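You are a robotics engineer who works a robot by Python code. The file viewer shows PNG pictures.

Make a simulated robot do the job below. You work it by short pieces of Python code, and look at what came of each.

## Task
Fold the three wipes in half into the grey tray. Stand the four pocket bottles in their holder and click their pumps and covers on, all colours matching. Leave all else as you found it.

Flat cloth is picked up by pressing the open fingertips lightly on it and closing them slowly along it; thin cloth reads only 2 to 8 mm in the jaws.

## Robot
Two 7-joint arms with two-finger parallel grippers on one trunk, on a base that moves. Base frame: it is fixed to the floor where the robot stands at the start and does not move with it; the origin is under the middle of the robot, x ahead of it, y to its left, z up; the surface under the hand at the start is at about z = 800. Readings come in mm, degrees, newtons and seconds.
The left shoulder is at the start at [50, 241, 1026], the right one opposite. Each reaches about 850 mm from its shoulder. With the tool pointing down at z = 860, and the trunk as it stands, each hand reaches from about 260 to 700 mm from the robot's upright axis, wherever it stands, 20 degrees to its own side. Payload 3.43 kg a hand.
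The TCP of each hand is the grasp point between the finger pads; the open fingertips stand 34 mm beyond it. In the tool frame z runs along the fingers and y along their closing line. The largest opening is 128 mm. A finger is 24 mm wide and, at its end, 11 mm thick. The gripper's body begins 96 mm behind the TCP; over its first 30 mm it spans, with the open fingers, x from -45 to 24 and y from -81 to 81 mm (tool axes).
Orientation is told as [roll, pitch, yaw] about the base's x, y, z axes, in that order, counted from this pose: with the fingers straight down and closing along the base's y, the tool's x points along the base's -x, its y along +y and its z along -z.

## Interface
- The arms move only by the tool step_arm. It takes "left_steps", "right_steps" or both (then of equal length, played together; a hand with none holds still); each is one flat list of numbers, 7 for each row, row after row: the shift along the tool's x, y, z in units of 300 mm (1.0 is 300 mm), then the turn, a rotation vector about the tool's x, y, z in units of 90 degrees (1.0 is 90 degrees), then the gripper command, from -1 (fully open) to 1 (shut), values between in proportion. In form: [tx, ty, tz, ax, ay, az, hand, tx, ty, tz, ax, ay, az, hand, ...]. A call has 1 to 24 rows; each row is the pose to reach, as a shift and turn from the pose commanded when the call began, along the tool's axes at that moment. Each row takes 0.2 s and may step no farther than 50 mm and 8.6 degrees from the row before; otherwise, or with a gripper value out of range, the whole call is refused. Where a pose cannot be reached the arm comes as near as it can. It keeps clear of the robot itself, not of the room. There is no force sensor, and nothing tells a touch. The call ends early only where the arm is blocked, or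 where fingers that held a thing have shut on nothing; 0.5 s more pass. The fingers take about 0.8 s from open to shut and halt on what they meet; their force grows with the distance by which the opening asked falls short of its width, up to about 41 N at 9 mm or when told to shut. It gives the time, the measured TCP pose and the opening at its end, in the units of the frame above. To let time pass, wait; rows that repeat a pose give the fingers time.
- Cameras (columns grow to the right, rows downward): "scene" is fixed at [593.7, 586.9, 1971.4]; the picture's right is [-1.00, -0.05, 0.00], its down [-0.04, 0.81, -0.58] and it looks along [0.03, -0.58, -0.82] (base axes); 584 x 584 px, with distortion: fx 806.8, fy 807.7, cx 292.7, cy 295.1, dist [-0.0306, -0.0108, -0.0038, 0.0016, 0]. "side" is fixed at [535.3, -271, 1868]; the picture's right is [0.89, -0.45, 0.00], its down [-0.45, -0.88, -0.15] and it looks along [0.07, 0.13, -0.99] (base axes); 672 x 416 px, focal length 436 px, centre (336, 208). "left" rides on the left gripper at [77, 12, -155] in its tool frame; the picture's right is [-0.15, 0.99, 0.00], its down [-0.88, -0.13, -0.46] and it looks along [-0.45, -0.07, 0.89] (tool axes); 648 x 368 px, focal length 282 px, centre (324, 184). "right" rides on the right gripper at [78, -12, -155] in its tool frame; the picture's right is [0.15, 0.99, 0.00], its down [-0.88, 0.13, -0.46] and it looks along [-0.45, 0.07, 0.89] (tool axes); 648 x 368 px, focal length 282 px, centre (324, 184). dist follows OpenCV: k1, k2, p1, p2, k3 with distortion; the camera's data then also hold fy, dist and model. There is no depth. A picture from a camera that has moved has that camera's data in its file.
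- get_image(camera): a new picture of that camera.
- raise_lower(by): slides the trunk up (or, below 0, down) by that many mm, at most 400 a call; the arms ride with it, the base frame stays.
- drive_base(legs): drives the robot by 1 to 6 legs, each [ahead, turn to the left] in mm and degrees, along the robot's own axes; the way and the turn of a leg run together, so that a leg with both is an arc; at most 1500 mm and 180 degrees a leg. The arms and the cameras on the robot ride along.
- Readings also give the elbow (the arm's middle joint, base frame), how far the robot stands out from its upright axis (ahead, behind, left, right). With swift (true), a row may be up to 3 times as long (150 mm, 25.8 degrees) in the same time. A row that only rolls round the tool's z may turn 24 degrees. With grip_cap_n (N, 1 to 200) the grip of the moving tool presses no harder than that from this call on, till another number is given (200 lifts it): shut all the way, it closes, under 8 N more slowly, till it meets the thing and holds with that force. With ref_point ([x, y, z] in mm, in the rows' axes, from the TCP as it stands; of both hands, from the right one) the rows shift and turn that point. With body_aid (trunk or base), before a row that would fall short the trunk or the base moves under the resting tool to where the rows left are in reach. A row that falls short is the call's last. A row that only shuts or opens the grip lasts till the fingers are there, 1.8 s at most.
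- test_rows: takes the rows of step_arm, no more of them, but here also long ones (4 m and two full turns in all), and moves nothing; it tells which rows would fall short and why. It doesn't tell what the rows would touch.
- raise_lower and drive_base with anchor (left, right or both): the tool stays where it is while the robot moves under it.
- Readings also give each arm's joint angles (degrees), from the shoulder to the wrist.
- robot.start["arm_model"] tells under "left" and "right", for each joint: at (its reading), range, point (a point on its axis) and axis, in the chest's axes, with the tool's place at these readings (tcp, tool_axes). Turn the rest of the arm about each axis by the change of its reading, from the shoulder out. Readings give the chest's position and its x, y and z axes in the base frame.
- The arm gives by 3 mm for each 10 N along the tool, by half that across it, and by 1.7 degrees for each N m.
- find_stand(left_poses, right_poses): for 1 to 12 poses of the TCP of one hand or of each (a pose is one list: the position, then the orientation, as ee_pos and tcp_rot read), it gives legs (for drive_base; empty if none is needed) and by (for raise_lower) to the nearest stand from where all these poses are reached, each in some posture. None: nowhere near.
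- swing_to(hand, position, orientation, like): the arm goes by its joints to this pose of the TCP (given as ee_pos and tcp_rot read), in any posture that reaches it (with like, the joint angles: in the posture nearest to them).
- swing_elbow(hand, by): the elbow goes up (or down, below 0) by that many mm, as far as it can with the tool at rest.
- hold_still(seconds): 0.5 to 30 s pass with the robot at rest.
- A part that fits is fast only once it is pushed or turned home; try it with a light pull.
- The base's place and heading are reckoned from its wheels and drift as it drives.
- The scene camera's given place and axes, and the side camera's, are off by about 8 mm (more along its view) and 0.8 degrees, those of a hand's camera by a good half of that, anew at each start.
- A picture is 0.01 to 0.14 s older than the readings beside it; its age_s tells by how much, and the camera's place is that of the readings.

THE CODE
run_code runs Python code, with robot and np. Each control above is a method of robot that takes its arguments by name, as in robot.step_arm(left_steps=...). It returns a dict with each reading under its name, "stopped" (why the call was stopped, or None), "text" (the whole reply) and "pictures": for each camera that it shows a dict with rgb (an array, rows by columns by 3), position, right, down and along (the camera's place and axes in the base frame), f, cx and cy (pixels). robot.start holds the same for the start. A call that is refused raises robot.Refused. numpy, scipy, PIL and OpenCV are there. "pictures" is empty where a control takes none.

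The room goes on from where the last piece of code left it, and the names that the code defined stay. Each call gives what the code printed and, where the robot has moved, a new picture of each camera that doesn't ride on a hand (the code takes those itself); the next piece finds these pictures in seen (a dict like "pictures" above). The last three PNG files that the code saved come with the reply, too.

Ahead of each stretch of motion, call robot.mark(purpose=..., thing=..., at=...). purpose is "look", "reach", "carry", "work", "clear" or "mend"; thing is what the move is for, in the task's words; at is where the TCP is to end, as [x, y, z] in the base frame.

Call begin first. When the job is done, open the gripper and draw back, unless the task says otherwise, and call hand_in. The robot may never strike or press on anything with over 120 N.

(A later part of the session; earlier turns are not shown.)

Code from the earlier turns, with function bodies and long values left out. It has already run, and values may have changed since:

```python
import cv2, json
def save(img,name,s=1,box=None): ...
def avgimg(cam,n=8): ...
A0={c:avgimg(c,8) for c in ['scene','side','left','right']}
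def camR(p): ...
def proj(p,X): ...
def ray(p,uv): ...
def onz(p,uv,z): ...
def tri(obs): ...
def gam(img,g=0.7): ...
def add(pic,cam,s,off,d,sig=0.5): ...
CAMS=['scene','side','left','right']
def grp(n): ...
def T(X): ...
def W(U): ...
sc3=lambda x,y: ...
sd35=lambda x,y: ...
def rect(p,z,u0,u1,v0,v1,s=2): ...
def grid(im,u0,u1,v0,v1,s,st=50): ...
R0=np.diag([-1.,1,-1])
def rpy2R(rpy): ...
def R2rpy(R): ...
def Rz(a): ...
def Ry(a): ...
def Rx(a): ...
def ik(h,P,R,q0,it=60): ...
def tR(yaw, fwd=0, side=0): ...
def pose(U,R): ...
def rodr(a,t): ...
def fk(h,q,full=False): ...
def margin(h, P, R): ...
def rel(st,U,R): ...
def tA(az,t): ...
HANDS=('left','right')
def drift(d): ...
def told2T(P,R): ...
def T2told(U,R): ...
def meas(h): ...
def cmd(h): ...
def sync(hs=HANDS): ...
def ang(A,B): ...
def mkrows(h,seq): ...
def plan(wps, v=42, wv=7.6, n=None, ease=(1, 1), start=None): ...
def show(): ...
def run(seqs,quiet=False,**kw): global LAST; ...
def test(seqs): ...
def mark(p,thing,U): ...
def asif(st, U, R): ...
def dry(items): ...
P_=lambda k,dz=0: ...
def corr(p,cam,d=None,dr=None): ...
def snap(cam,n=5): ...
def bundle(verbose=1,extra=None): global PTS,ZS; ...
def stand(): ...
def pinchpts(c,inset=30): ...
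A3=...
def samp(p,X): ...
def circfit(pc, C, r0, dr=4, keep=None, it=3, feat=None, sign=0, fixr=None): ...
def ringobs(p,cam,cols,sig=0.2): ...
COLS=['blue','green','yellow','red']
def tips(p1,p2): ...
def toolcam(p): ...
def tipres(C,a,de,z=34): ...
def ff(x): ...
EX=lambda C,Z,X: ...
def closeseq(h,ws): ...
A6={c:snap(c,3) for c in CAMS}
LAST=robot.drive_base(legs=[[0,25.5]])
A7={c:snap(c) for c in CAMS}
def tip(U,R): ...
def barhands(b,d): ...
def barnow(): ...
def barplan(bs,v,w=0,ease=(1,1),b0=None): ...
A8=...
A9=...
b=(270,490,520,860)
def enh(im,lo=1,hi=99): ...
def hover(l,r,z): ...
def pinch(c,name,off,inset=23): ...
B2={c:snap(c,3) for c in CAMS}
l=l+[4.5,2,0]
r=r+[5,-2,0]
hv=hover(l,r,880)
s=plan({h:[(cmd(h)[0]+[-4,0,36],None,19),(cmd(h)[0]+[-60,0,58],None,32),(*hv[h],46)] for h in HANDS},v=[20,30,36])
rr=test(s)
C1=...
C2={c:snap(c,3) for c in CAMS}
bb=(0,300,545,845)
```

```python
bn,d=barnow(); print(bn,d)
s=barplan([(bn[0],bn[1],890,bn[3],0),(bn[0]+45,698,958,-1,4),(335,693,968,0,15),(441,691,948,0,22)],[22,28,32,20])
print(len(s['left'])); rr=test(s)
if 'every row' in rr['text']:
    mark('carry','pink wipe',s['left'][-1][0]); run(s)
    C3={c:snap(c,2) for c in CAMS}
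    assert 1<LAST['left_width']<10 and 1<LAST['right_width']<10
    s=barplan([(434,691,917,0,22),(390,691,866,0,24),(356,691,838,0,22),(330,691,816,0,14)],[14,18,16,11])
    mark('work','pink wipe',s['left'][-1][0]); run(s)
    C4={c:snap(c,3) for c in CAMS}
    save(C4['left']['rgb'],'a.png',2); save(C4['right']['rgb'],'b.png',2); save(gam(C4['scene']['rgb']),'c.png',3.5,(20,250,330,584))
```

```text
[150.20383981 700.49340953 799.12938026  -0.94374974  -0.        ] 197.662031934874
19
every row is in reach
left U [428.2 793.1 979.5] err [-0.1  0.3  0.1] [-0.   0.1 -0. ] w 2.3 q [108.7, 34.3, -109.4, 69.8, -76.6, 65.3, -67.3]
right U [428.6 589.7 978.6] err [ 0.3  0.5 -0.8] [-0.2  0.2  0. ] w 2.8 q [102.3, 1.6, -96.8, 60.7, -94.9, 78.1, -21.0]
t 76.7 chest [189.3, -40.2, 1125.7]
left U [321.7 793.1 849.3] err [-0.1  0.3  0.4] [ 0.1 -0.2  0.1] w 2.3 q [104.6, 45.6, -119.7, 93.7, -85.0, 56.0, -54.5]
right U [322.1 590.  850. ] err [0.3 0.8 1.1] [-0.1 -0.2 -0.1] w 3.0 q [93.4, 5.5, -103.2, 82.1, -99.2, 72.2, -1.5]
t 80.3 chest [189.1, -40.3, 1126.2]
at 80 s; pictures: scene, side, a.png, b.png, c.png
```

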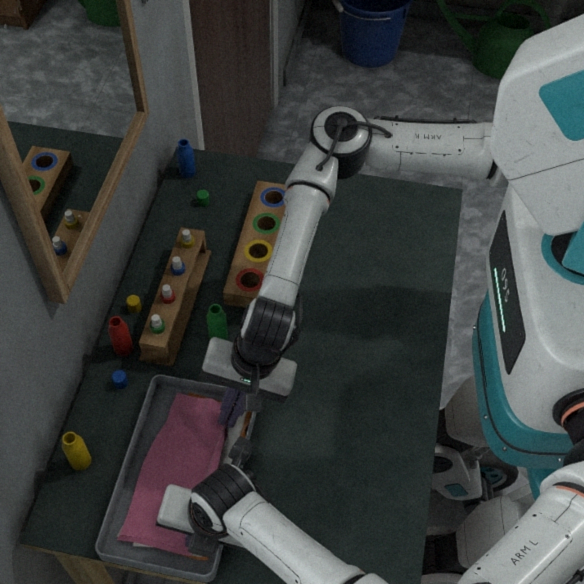

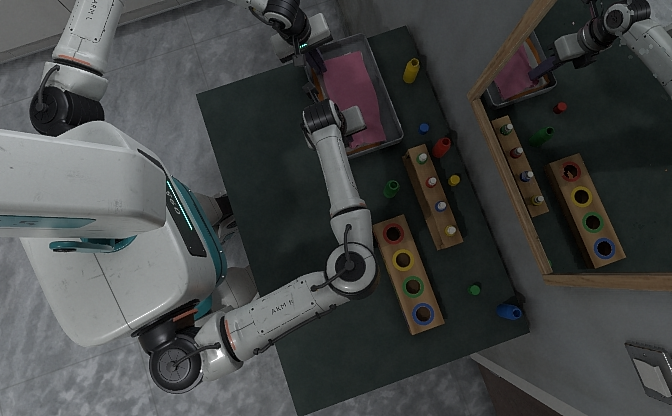

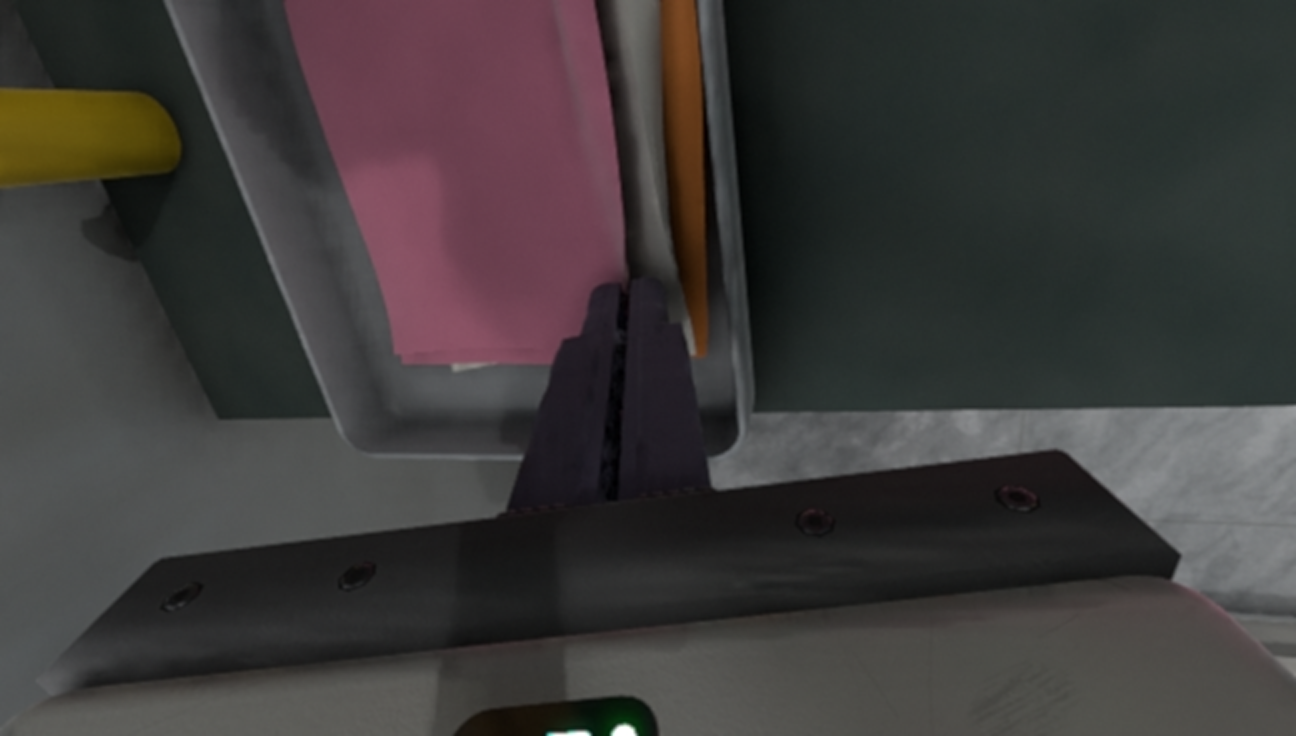

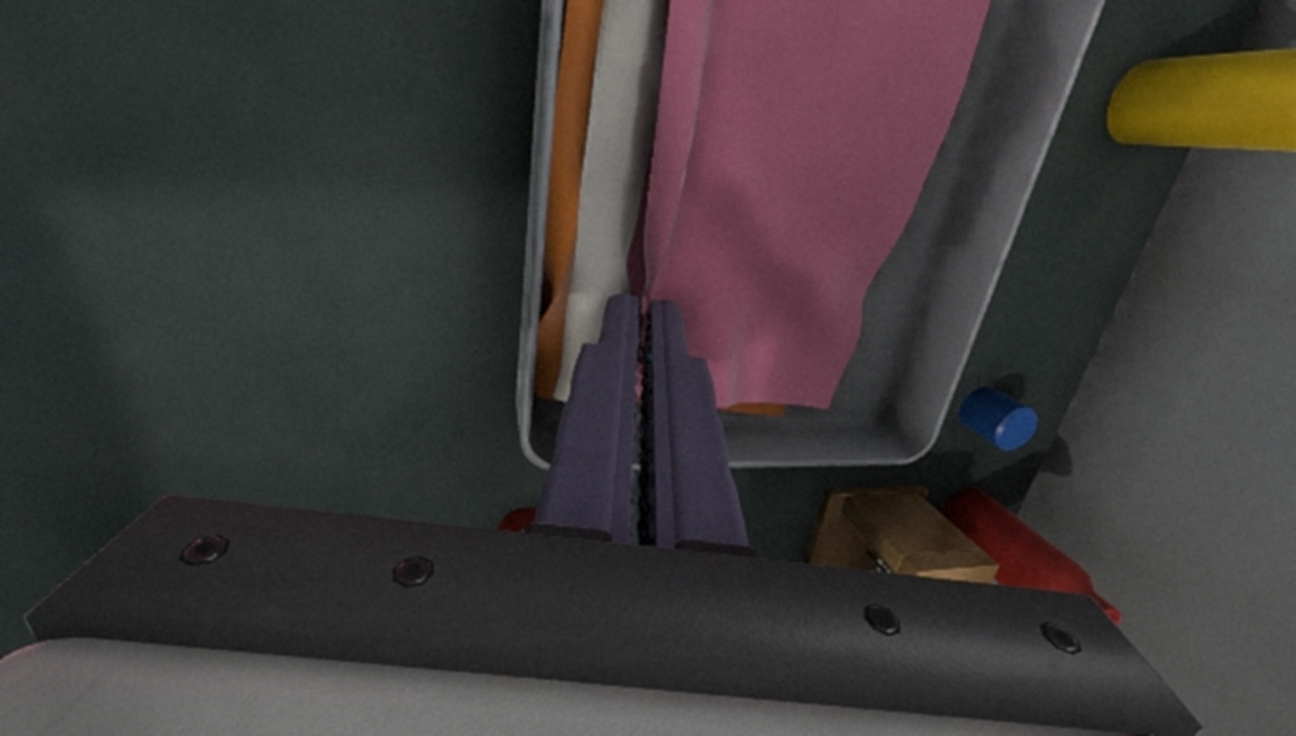

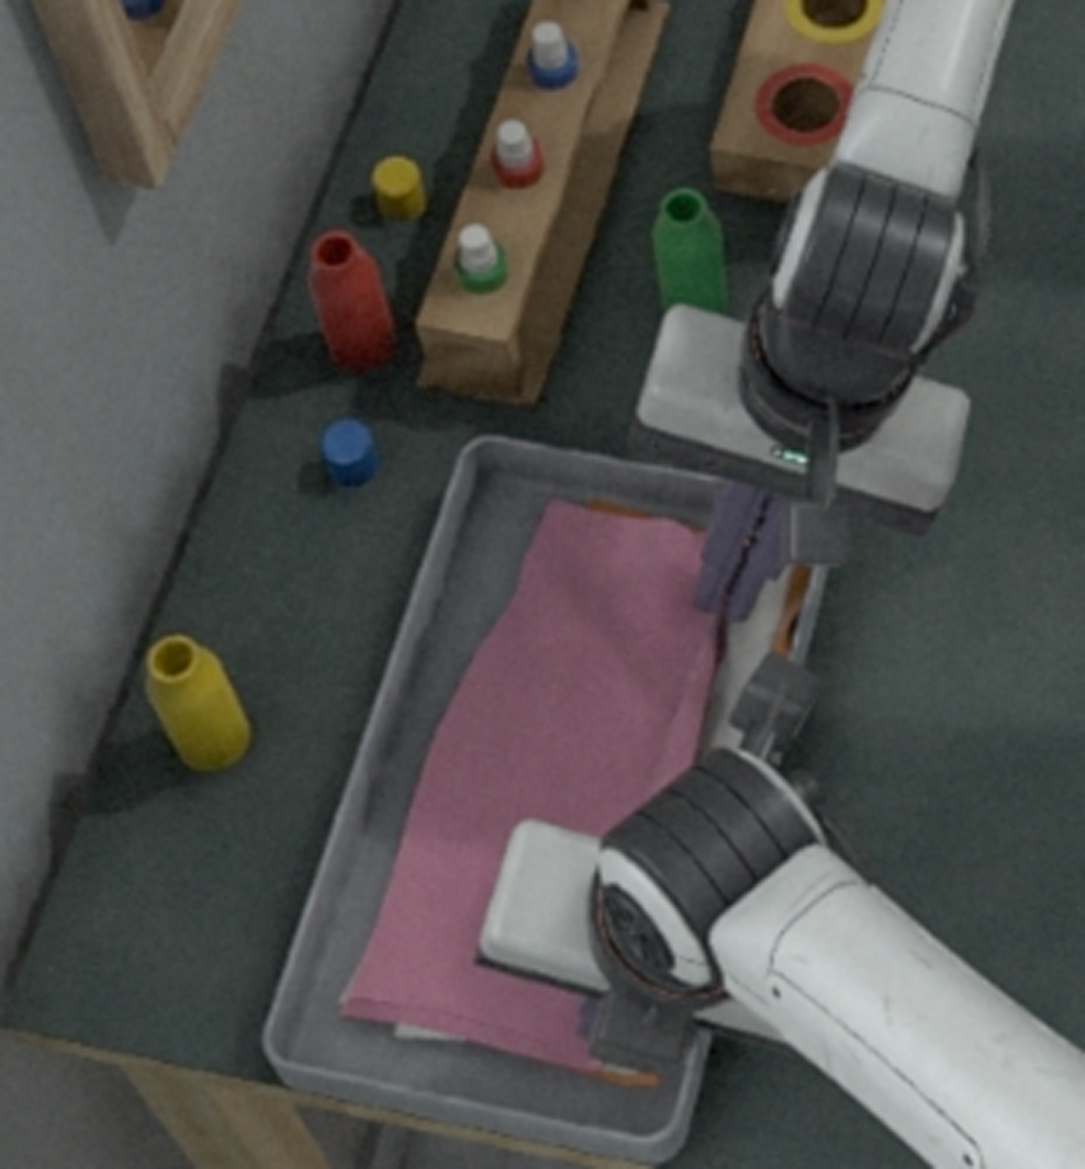

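```python
def sideview(p,cam,C,z0,z1,half=30,s=8):
    # image resampled on the vertical plane through C that faces the camera
    pc=corr(p,cam); d=np.array(C,float)-pc['position']; d[2]=0; d/=np.linalg.norm(d); e=np.array([d[1],-d[0],0])
    xs=np.arange(-half,half,1/s); zs=np.arange(z1,z0,-1/s); ZZ,XX=np.meshgrid(zs,xs,indexing='ij')
    X=np.array([C[0],C[1],0])+XX[...,None]*e+ZZ[...,None]*np.array([0,0,1])
    uv=proj(pc,X.reshape(-1,3)).reshape(ZZ.shape+(2,)).astype(np.float32)-0.5
    im=gam(cv2.remap(pc['rgb'],uv[...,0],uv[...,1],cv2.INTER_CUBIC),0.65)
    for z in range(int(np.ceil(z0/10))*10,int(z1)+1,10):
        y=min(im.shape[0]-1,int(round((z1-z)*s))); im[y,::6]=(255,255,255); cv2.putText(im,str(z),(1,y-2),0,0.4,(255,255,255),1)
    for x in range(-int(half/10)*10,int(half),10): im[::6,int(round((x+half)*s))]=(255,255,255)
    return im
save(np.hstack([sideview(A9['left'],'left',PTS['Byellow'],790,900),sideview(A9['right'],'right',PTS['Byellow'],790,900),sideview(A3['left'],'left',PTS['Pblue'],790,900)]),'a.png')
save(np.hstack([sideview(A7['right'],'right',PTS['Pred'],790,900),sideview(A6['left'],'left',PTS['Pyellow'],790,900),sideview(C2['left'] if 0 else B2['left'],'left',PTS['Cred'],790,900)]),'b.png')
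pc=corr(A3['left'],'left')
for c in COLS: print(c,circfit(pc,PTS['H'+c],17,2.5,feat=lambda V:V.sum(2),sign=1)[1:])
bb=(300,400,90,240); save(grid(gam(rect(pc,835.3,*bb,7),.6),*bb,7,10),'c.png')
```

```text
blue (np.float64(16.682231392833515), np.float64(0.11205750861023957), 90)
green (np.float64(16.68984433526877), np.float64(0.11999268205163355), 90)
yellow (np.float64(17.028103606829664), np.float64(0.08765472258456612), 90)
red (np.float64(16.49735951855958), np.float64(0.14473461151782793), 90)
at 80 s; pictures: a.png, b.png, c.png
```

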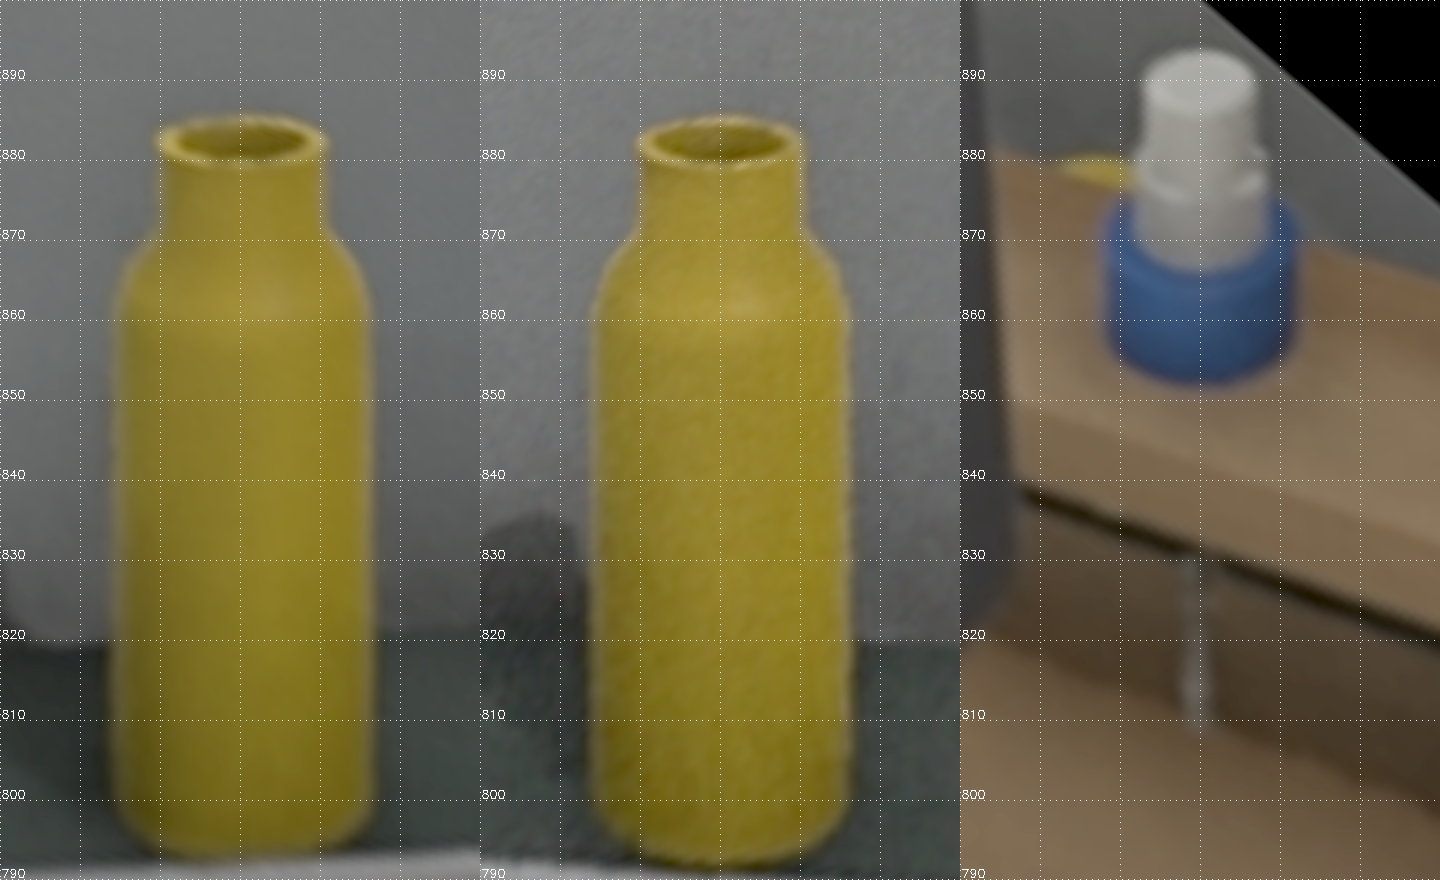

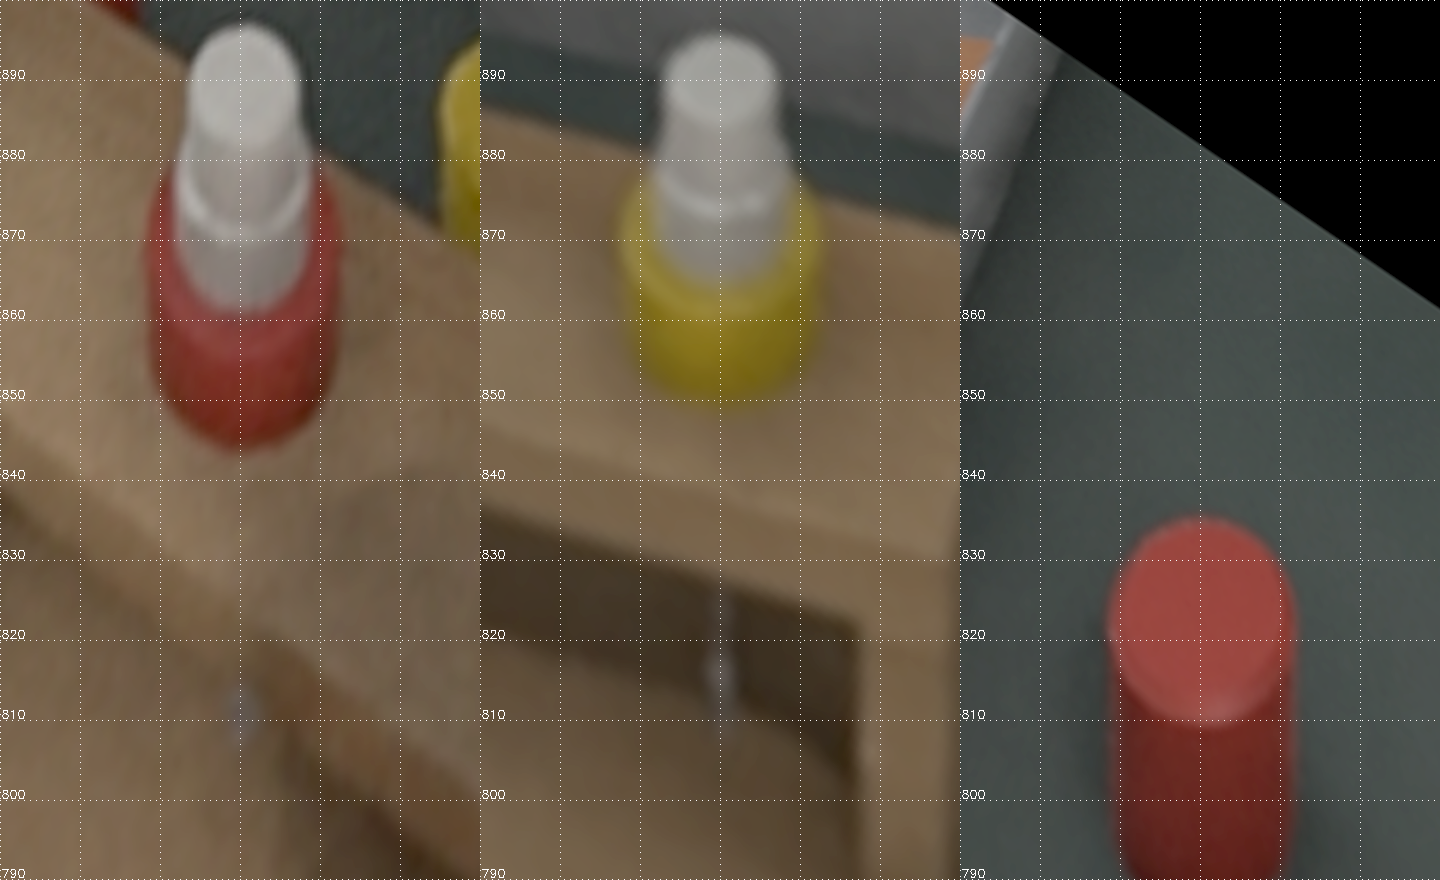

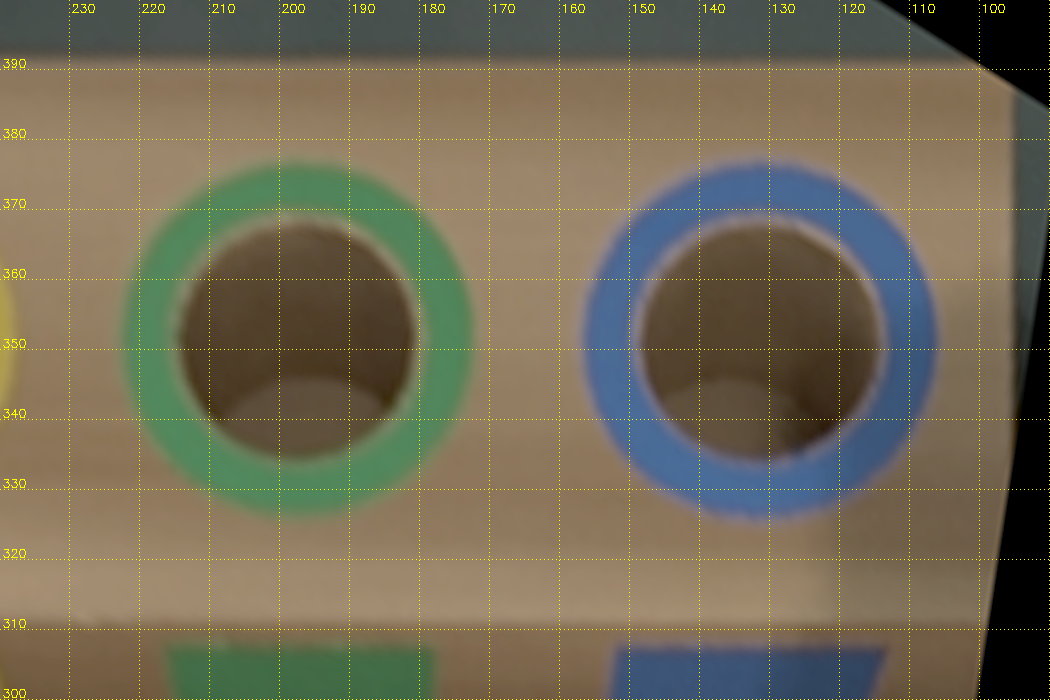

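```python
def tp(n): return T(PTS[n])
def gpose(xy,z,az,t,dep):
    R=tA(az,t); return np.array([xy[0],xy[1],z])-dep*R[:,2],R
UP=np.array([0,0,1.])
gR=gpose(tp('Bgreen'),854,15,20,15); gL=gpose(tp('Byellow'),854,-3,40,15)
st=stand()
for nm,h,(U,R) in [('Bg','right',gR),('By','left',gL),('By up','left',(gL[0]+60*UP,gL[1])),('Hy','left',gpose(tp('Hyellow'),862,-58,40,15)),('Hy up','left',gpose(tp('Hyellow'),910,-58,40,15)),('Bb','right',gpose(tp('Bblue'),854,-8,28,15)),('Br','right',gpose(tp('Bred'),854,12,33,15)),('Br up','right',gpose(tp('Bred'),960,12,33,15))]:
    q,e,a=ik(h,*rel(st,U,R),[100,20,-95,70,-90,70,0]); print(nm,np.round(margin(h,*rel(st,U,R))),q.round(),round(e,1))
mark('clear','pink wipe',cmd('left')[0]+[-4,0,40])
run({h:closeseq(h,[16]) for h in HANDS},True)
s=plan({'left':[(cmd('left')[0]+[-4,0,38],None,17),(np.array([400,770,925]),Ry(-24)@Rz(130)@R0,40),(gL[0]+58*UP,gL[1],52)],
        'right':[(cmd('right')[0]+[-4,0,38],None,17),(np.array([335,520,930]),Ry(-16)@Rz(-125)@R0,40),(gR[0]+58*UP,gR[1],52)]},v=[20,36,36])
print(len(s['left'])); rr=test(s)
if 'every row' in rr['text']:
    mark('reach','green bottle and yellow bottle',s['right'][-1][0]); run(s)
    D1={c:snap(c,6) for c in CAMS}
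    save(D1['left']['rgb'],'a.png',2); save(D1['right']['rgb'],'b.png',2)
    save(np.vstack([grid(enh(rect(corr(D1[c],c),812,*b,3)),*b,3,20) for c in ('scene','side')]),'c.png')
```

```text
Bg [183.  53.] [  93.   33. -101.   99. -107.   71.   64.] 0.0
By [59. 38.] [  85.   18.  -98.   58. -113.   46.   39.] 0.0
By up [64. 39.] [  91.   19.  -96.   61. -109.   51.   37.] 0.0
Hy [72.  6.] [  83.  -14.  -95.   64. -105.   45.   15.] 0.0
Hy up [76.  6.] [  88.  -13.  -92.   65. -100.   48.   15.] 0.0
Bb [78. 78.] [  87.   58.  -95.   66. -102.   57.   30.] 0.0
Br [69. 35.] [  89.   15. -100.   62. -113.   58.   54.] 0.0
Br up [70. 36.] [  99.   16.  -98.   63. -105.   66.   50.] 0.0
16
every row is in reach
left U [529.7 700.  923.9] err [-0.1  0.2  0.4] [-0.3  0.1  0.1] w 51.3 q [99.8, 17.2, -114.6, 60.6, -95.5, 42.1, 40.0]
right U [380.9 431.8 925.8] err [ 0.3  0.4 -0.3] [-0.1  0.1  0. ] w 52.9 q [99.7, 33.6, -98.7, 98.8, -100.1, 75.7, 61.9]
t 84.7 chest [189.3, -40.2, 1126.4]
at 85 s; pictures: scene, side, a.png, b.png, c.png
```

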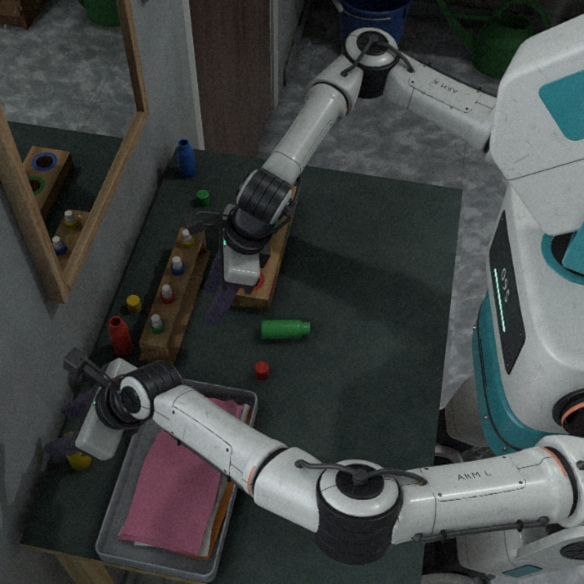

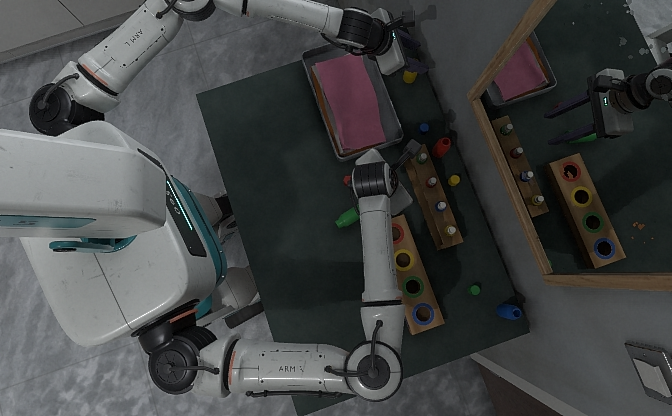

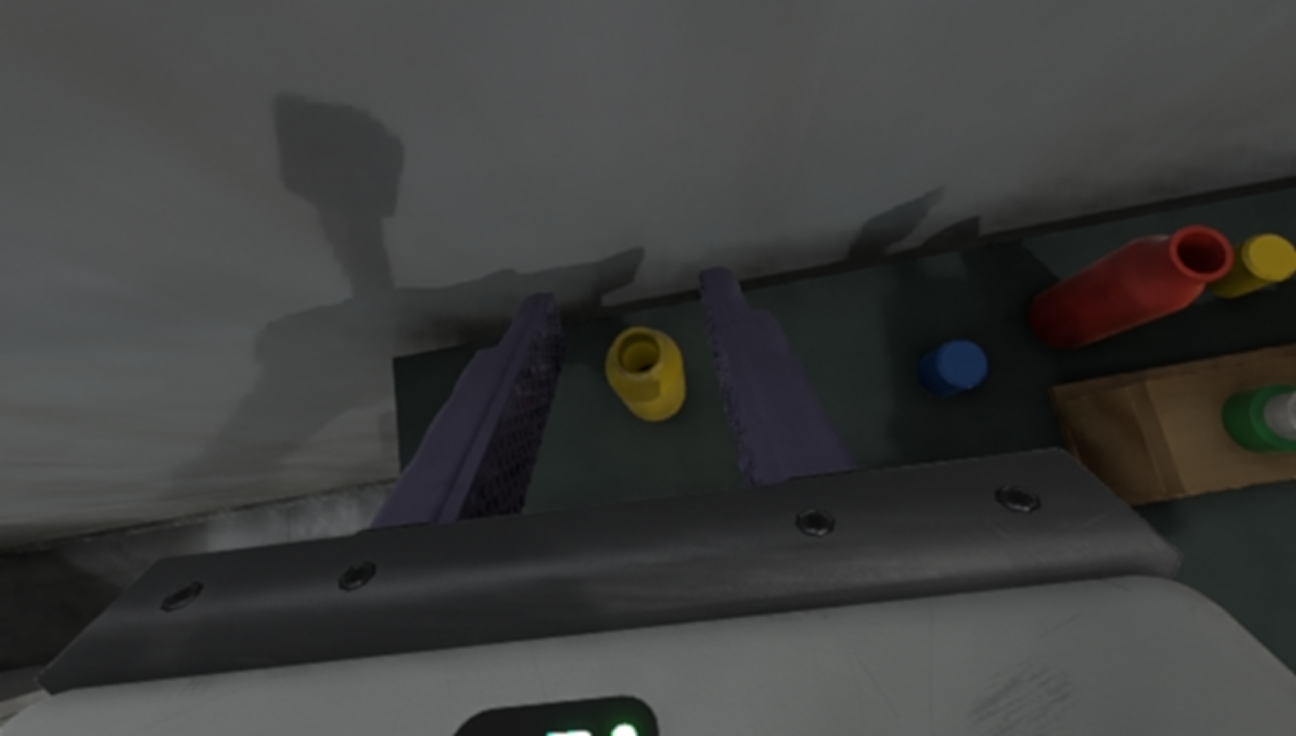

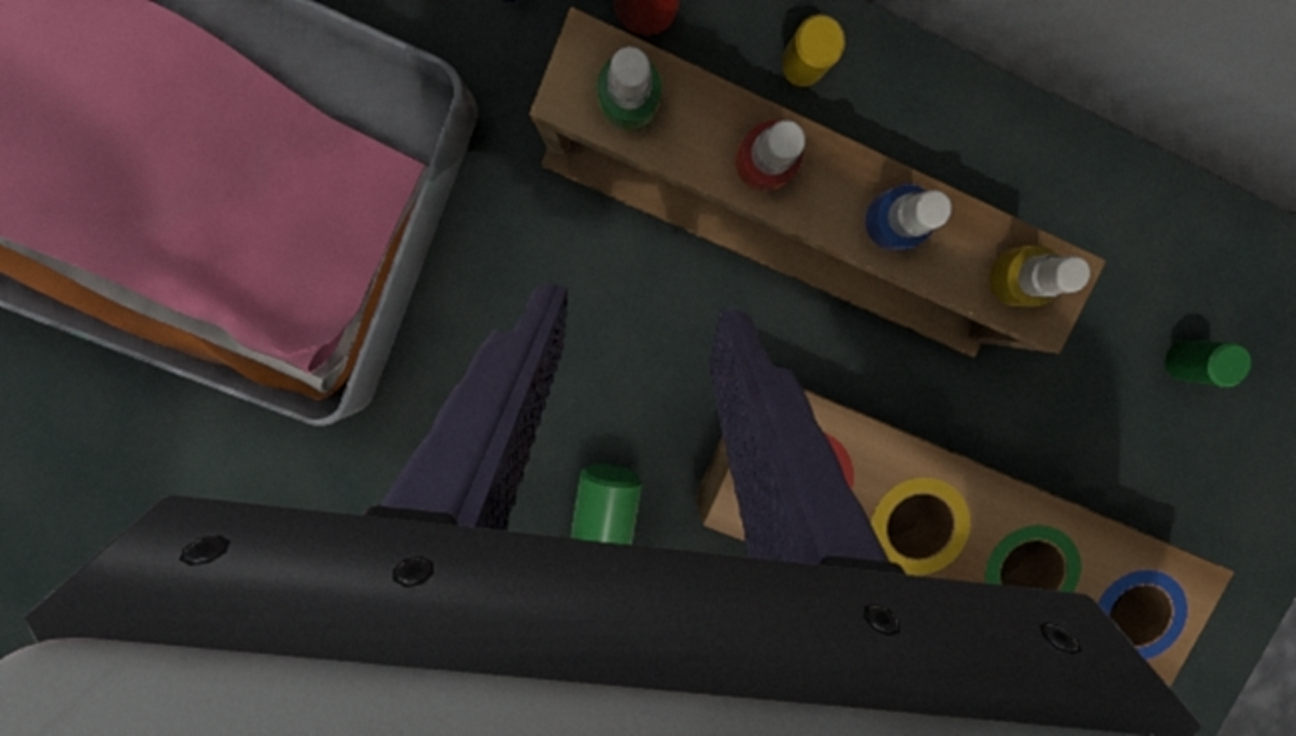

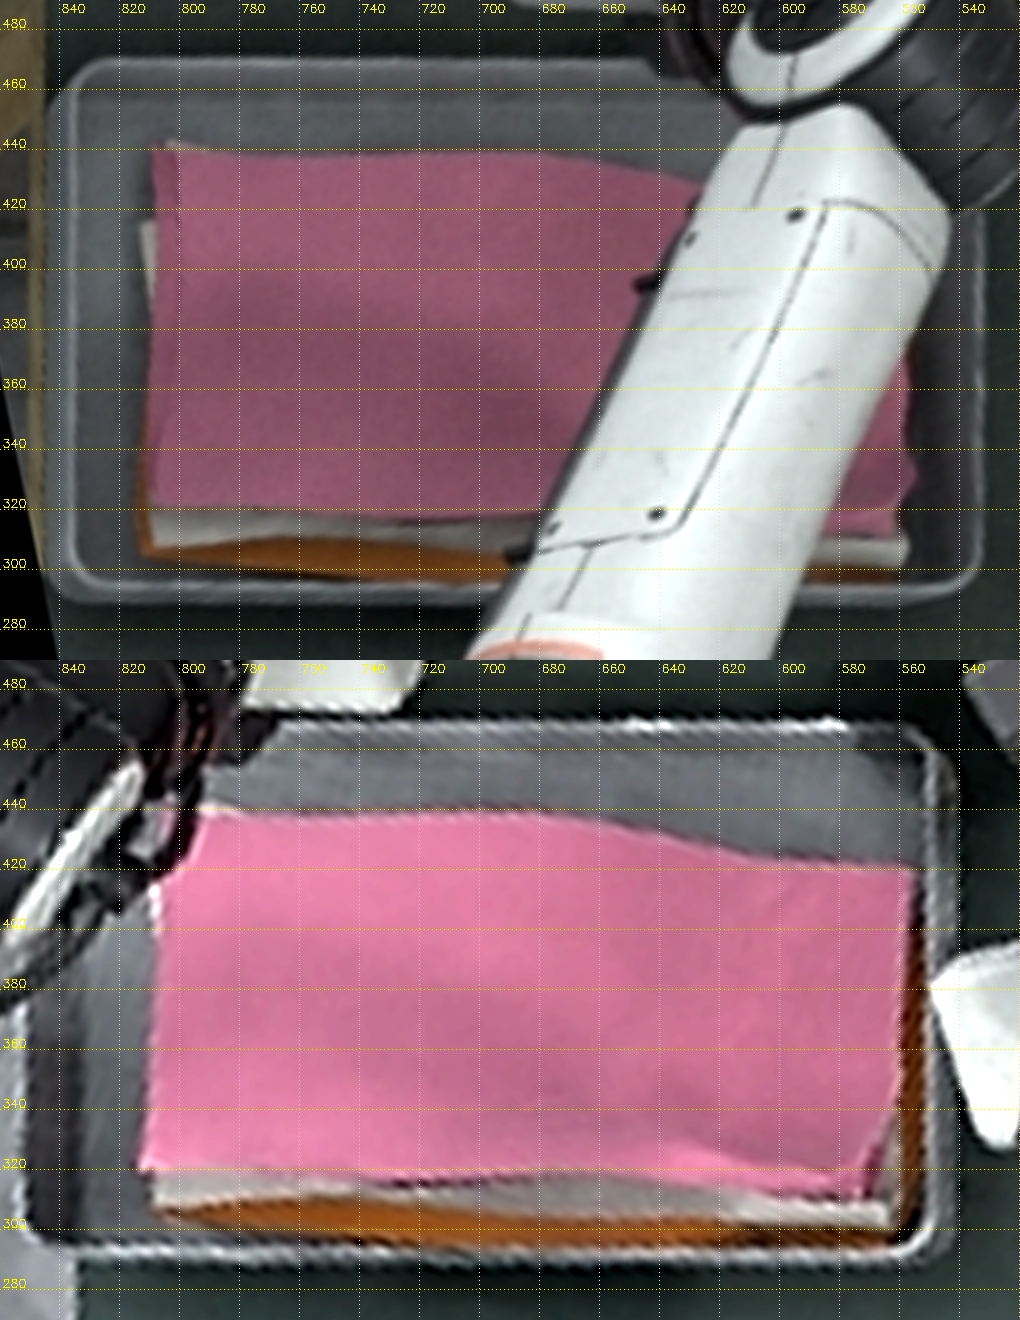

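```python
bb=(190,400,350,520)
save(np.hstack([grid(enh(rect(corr(D1[c],c),815.5,*bb,4.5)),*bb,4.5,20) for c in ('scene','side')]),'a.png')
pc=corr(D1['right'],'right')
for n,uv in dict(Pgreen=(630,68),Pred=(787,139),Pblue=(933,209),Pyellow=(1072,274),Cyellow=(821,40),Cgreen=(1229,365),r_fl=(571,8),r_nl=(530,116),r_fr=(1105,262),h_fr=(1234,572),h_nl=(704,524)).items():
    print(n,(T(onz(pc,np.array(uv)/2,PTS[n][2]))[0]-tp(n)).round(1))
pc=corr(D1['left'],'left')
for n,uv in dict(Byellow=(640,353),Bred=(1200,253),Cblue=(962,365),Cyellow=(1272,259)).items():
    print(n,(T(onz(pc,np.array(uv)/2,PTS[n][2]))[0]-tp(n)).round(1))
df=np.abs(D1['scene']['rgb'].astype(float)-A0['scene']['rgb']).sum(2)
save(np.clip(df*2,0,255).astype(np.uint8),'b.png',3,(30,120,340,420))
```

```text
Pgreen [1.  0.8 0. ]
Pred [1.2 0.3 0. ]
Pblue [1.  0.3 0. ]
Pyellow [1.  0.3 0. ]
Cyellow [1.9 0.7 0. ]
Cgreen [0.8 0.7 0. ]
r_fl [0.2 0.4 0. ]
r_nl [0.4 0.2 0. ]
r_fr [-0.1  1.   0. ]
h_fr [0.9 0.7 0. ]
h_nl [1.8 0.8 0. ]
Byellow [-0.  -1.1  0. ]
Bred [-0.2  0.   0. ]
Cblue [0.1 0.7 0. ]
Cyellow [-0.1 -0.2  0. ]
at 85 s; pictures: a.png, b.png
```

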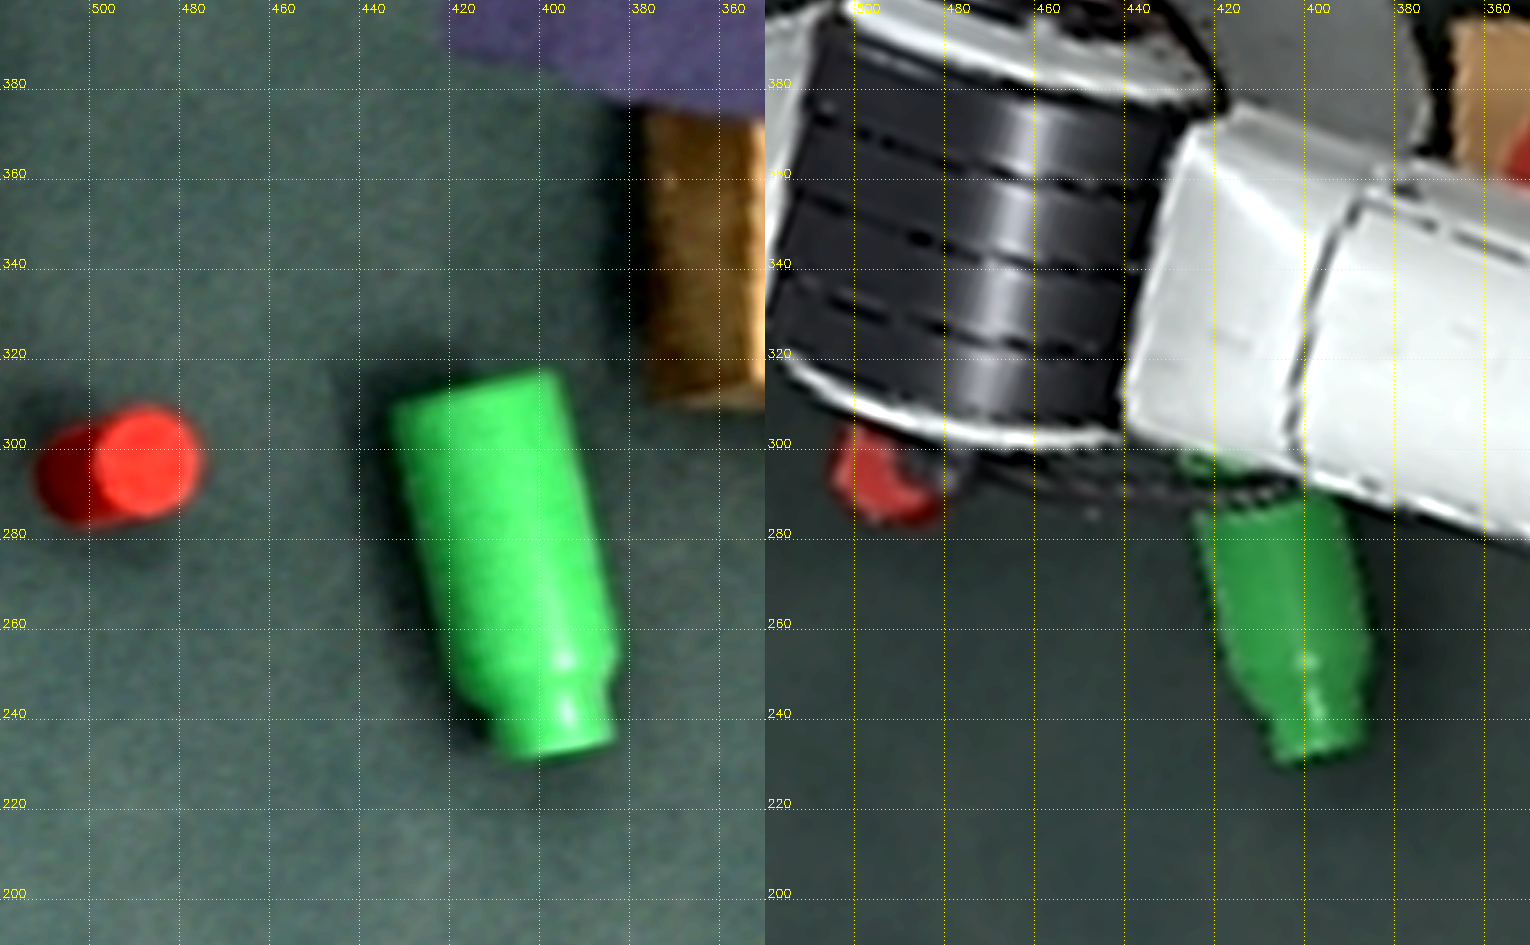

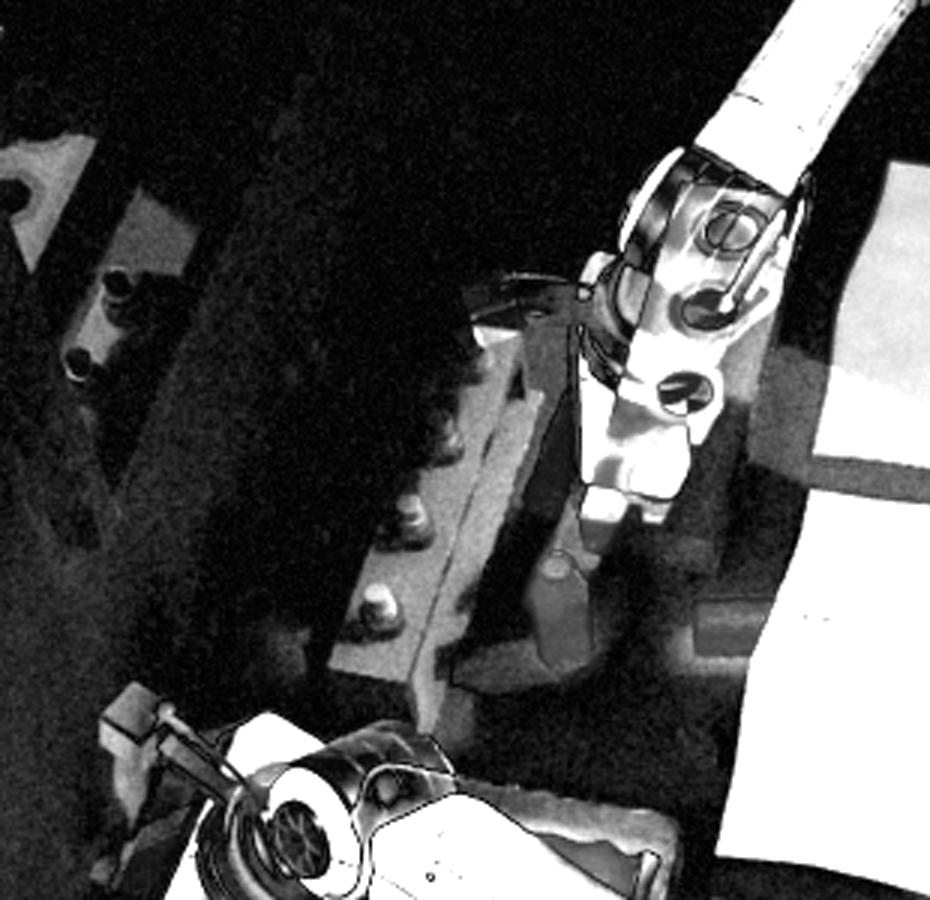

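```python
add(D1['right'],'right',2,(0,0),dict(Pgreen=(630,68),Pred=(787,139),Pblue=(933,209),Pyellow=(1072,274),Cyellow=(821,40),Cgreen=(1229,365),r_fl=(571,8),r_nl=(530,116),r_fr=(1105,262),h_fr=(1234,572),h_nl=(704,524)))
add(D1['left'],'left',2,(0,0),dict(Byellow=(640,353),Bred=(1200,253),Cblue=(962,365),Cyellow=(1272,259)))
add(A9['left'],'left',2,(0,0),dict(Byellow=(107,148))); add(A9['right'],'right',2,(0,0),dict(Byellow=(1184,119),Bred=(993,531)))
add(A8['left'],'left',2,(0,0),dict(Byellow=(473,94))); add(A8['right'],'right',2,(0,0),dict(Byellow=(811,69),Cred=(243,441)))
ringobs(D1['right'],'right',['yellow'])
bundle(2,EX)
AZ=11.9; ax=np.array([np.cos(np.radians(AZ)),np.sin(np.radians(AZ)),0]); base=np.array([314,414,815.5])
for t in (45,50,55):
  G=base-47*ax; g=gpose(G,815.5,AZ,t,27)
  q,e,a=ik('right',*rel(st,*g),LAST['right_joint angles']); print(t,'grasp',q.round(),round(e,1),round(a,1),fk('right',q,True)[2][[3,5]].round().tolist())
  for az in (100,115,130,150):
    Rf=Rz(az)@Ry(-(90-t))@R0; Uf=np.r_[tp('Hgreen')[:2],807.5+47]-27*Rf[:,2]
    q2,e,a=ik('right',*rel(st,Uf,Rf),[110,50,-100,80,-60,90,120]); print('   ',az,q2.round(),round(e,1),round(a,1))
```

```text
right yellow [352.  263.7 835.4] 25.55 0.21 73
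cost 112.1 742
scene [ 6.01  7.74  1.35 -0.32 -0.52  0.44] [2.76 2.76 1.59 0.11 0.11 0.09]
side [ 1.84 -0.02 -5.12 -0.13  0.36 -0.5 ] [3.03 2.79 0.99 0.15 0.16 0.08]
left [ 5.16  3.94  0.18  0.11 -0.31 -0.21] [0.26 0.3  0.41 0.06 0.05 0.05]
right [ 2.64 -1.81  1.43 -0.09  0.   -0.1 ] [0.26 0.29 0.4  0.06 0.05 0.05]
stand 1 [ 1.64  3.55  0.14  0.04 -0.04  0.41]
stand 2 [ 1.06  0.73 -0.2   0.02  0.02  0.1 ]
{'B': (882.0, 0.6), 'C': (822.5, 0.6), 'P': (888.2, 0.6), 'cloth': (800.7, 0.6), 'holder': (835.0, 0.6), 'rack': (859.2, 0.7), 'table': (798.6, 0.7)}
  outlier left h_fl [1.3 0.5]
  outlier right Cgreen [-1.4  0.2]
Bblue [540.4, 71.2, 882.0]; Bgreen [385.8, 433.0, 882.1]; Bred [537.7, 489.2, 881.8]; Byellow [539.3, 699.3, 882.0]; Cblue [520.5, 553.7, 822.4]; Cgreen [489.0, 140.8, 822.5]; Cred [296.1, 491.5, 822.2]; Cyellow [543.6, 404.6, 822.8]; Hblue [351.5, 131.4, 835.1]; Hgreen [351.9, 197.5, 835.0]; Hred [352.2, 329.4, 834.9]; Hyellow [351.9, 263.5, 835.3]; Pblue [473.8, 351.4, 888.2]; Pgreen [473.8, 472.8, 888.2]; Pred [474.2, 412.2, 888.3]; Pyellow [473.6, 290.7, 888.3]; h_fl [392.3, 365.0, 834.5]; h_fr [391.2, 95.8, 835.0]; h_nl [312.2, 365.4, 835.0]; h_nr [311.8, 95.6, 835.1]; o_fl [272.4, 267.8, 800.8]; o_fr [268.2, 18.4, 800.8]; o_nl [20.5, 275.4, 800.3]; o_nr [15.7, 25.9, 800.7]; p_fl [274.1, 821.8, 800.8]; p_fr [269.4, 572.1, 800.5]; p_nl [21.4, 829.0, 800.8]; p_nr [16.8, 579.3, 801.0]; r_fl [495.6, 506.2, 859.3]; r_fr [494.9, 257.3, 859.0]; r_nl [451.5, 506.2, 859.4]; t_nl [0.3, 841.4, 798.3]; t_nr [-1.2, 4.2, 798.7]; w_fl [273.2, 545.0, 800.8]; w_fr [268.6, 294.9, 800.7]; w_nl [20.8, 552.2, 800.5]; w_nr [16.3, 302.2, 800.8]
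45 grasp [  81.   40. -114.  139. -161.   89.  108.] 0.0 0.0 [[294.0, -428.0, -46.0], [242.0, -143.0, -125.0]]
    100 [ 81.  68. -93.  68. -43.  81.  81.] 0.0 0.0
    115 [ 82.  57. -95.  53. -44.  95.  68.] 0.0 0.0
    130 [ 84.  45. -99.  36. -47. 108.  52.] 0.0 0.0
    150 [  82.   24. -108.    4.  -52.  113.   24.] 35.7 10.9
50 grasp [  96.   29. -135.  140. -162.   88.  128.] 10.4 2.5 [[329.0, -377.0, 17.0], [226.0, -143.0, -141.0]]
    100 [ 83.  69. -94.  72. -49.  80.  86.] 0.0 0.0
    115 [ 85.  59. -95.  60. -49.  92.  72.] 0.0 0.0
    130 [ 86.  49. -99.  46. -51. 102.  57.] 0.0 0.0
    150 [  87.   35. -105.   28.  -54.  113.   35.] 2.1 0.5
55 grasp [ 103.   14. -145.  140. -162.   91.  147.] 3.4 2.7 [[349.0, -306.0, 54.0], [213.0, -137.0, -155.0]]
    100 [ 86.  69. -94.  76. -54.  79.  91.] 0.0 0.0
    115 [ 87.  61. -96.  65. -54.  89.  76.] 0.0 0.0
    130 [ 88.  52. -98.  55. -54.  98.  62.] 0.0 0.0
    150 [  89.   41. -103.   42.  -58.  107.   42.] 0.0 0.0
at 85 s; pictures: none, as the robot has not moved
```

```python
TG=42; base=np.array([314.5,414,815.3]); G=base-47*ax; g=gpose(G,815.3,AZ,TG,27)
Rf=Rz(105)@Ry(-(90-TG))@R0; Uf=np.r_[tp('Hgreen')[:2],807.5+47]-27*Rf[:,2]
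print(ang(g[1],Rf))
rr=test(plan({'right':[(g[0]+45*UP,g[1],52),(*g,52),(g[0]+[20,-10,70],g[1],0),(Uf+55*UP,Rf,0),(Uf,Rf,0)]}))
if 'every row' in rr['text']:
    s=plan({'right':[(g[0]+[25,5,80],tA(13,35),52),(g[0]+42*UP,g[1],52)]},v=[34,22],wv=6)
    mark('mend','green bottle',s['right'][-1][0]); run(s)
    D2={c:snap(c,4) for c in ('scene','side','right')}
    save(D2['right']['rgb'],'a.png',2)
    bb=(200,340,350,470)
    save(np.hstack([grid(enh(rect(corr(D2[c],c),815.3,*bb,6)),*bb,6,10) for c in ('scene','right')]),'b.png')
```

```text
118.22664732598126
every row is in reach
left U [529.6 700.5 924. ] err [-0.1  0.5  0.5] [-0.3  0.1  0. ] w 51.3 q [100.0, 17.2, -114.6, 60.7, -95.4, 42.2, 39.9]
right U [251.1 401.1 877.8] err [0.3 0.5 0.4] [-0.  -0.2 -0.2] w 52.9 q [92.3, 40.6, -111.4, 142.0, -146.2, 87.2, 107.0]
t 86.5 chest [189.3, -40.2, 1125.4]
at 86 s; pictures: scene, side, a.png, b.png
```

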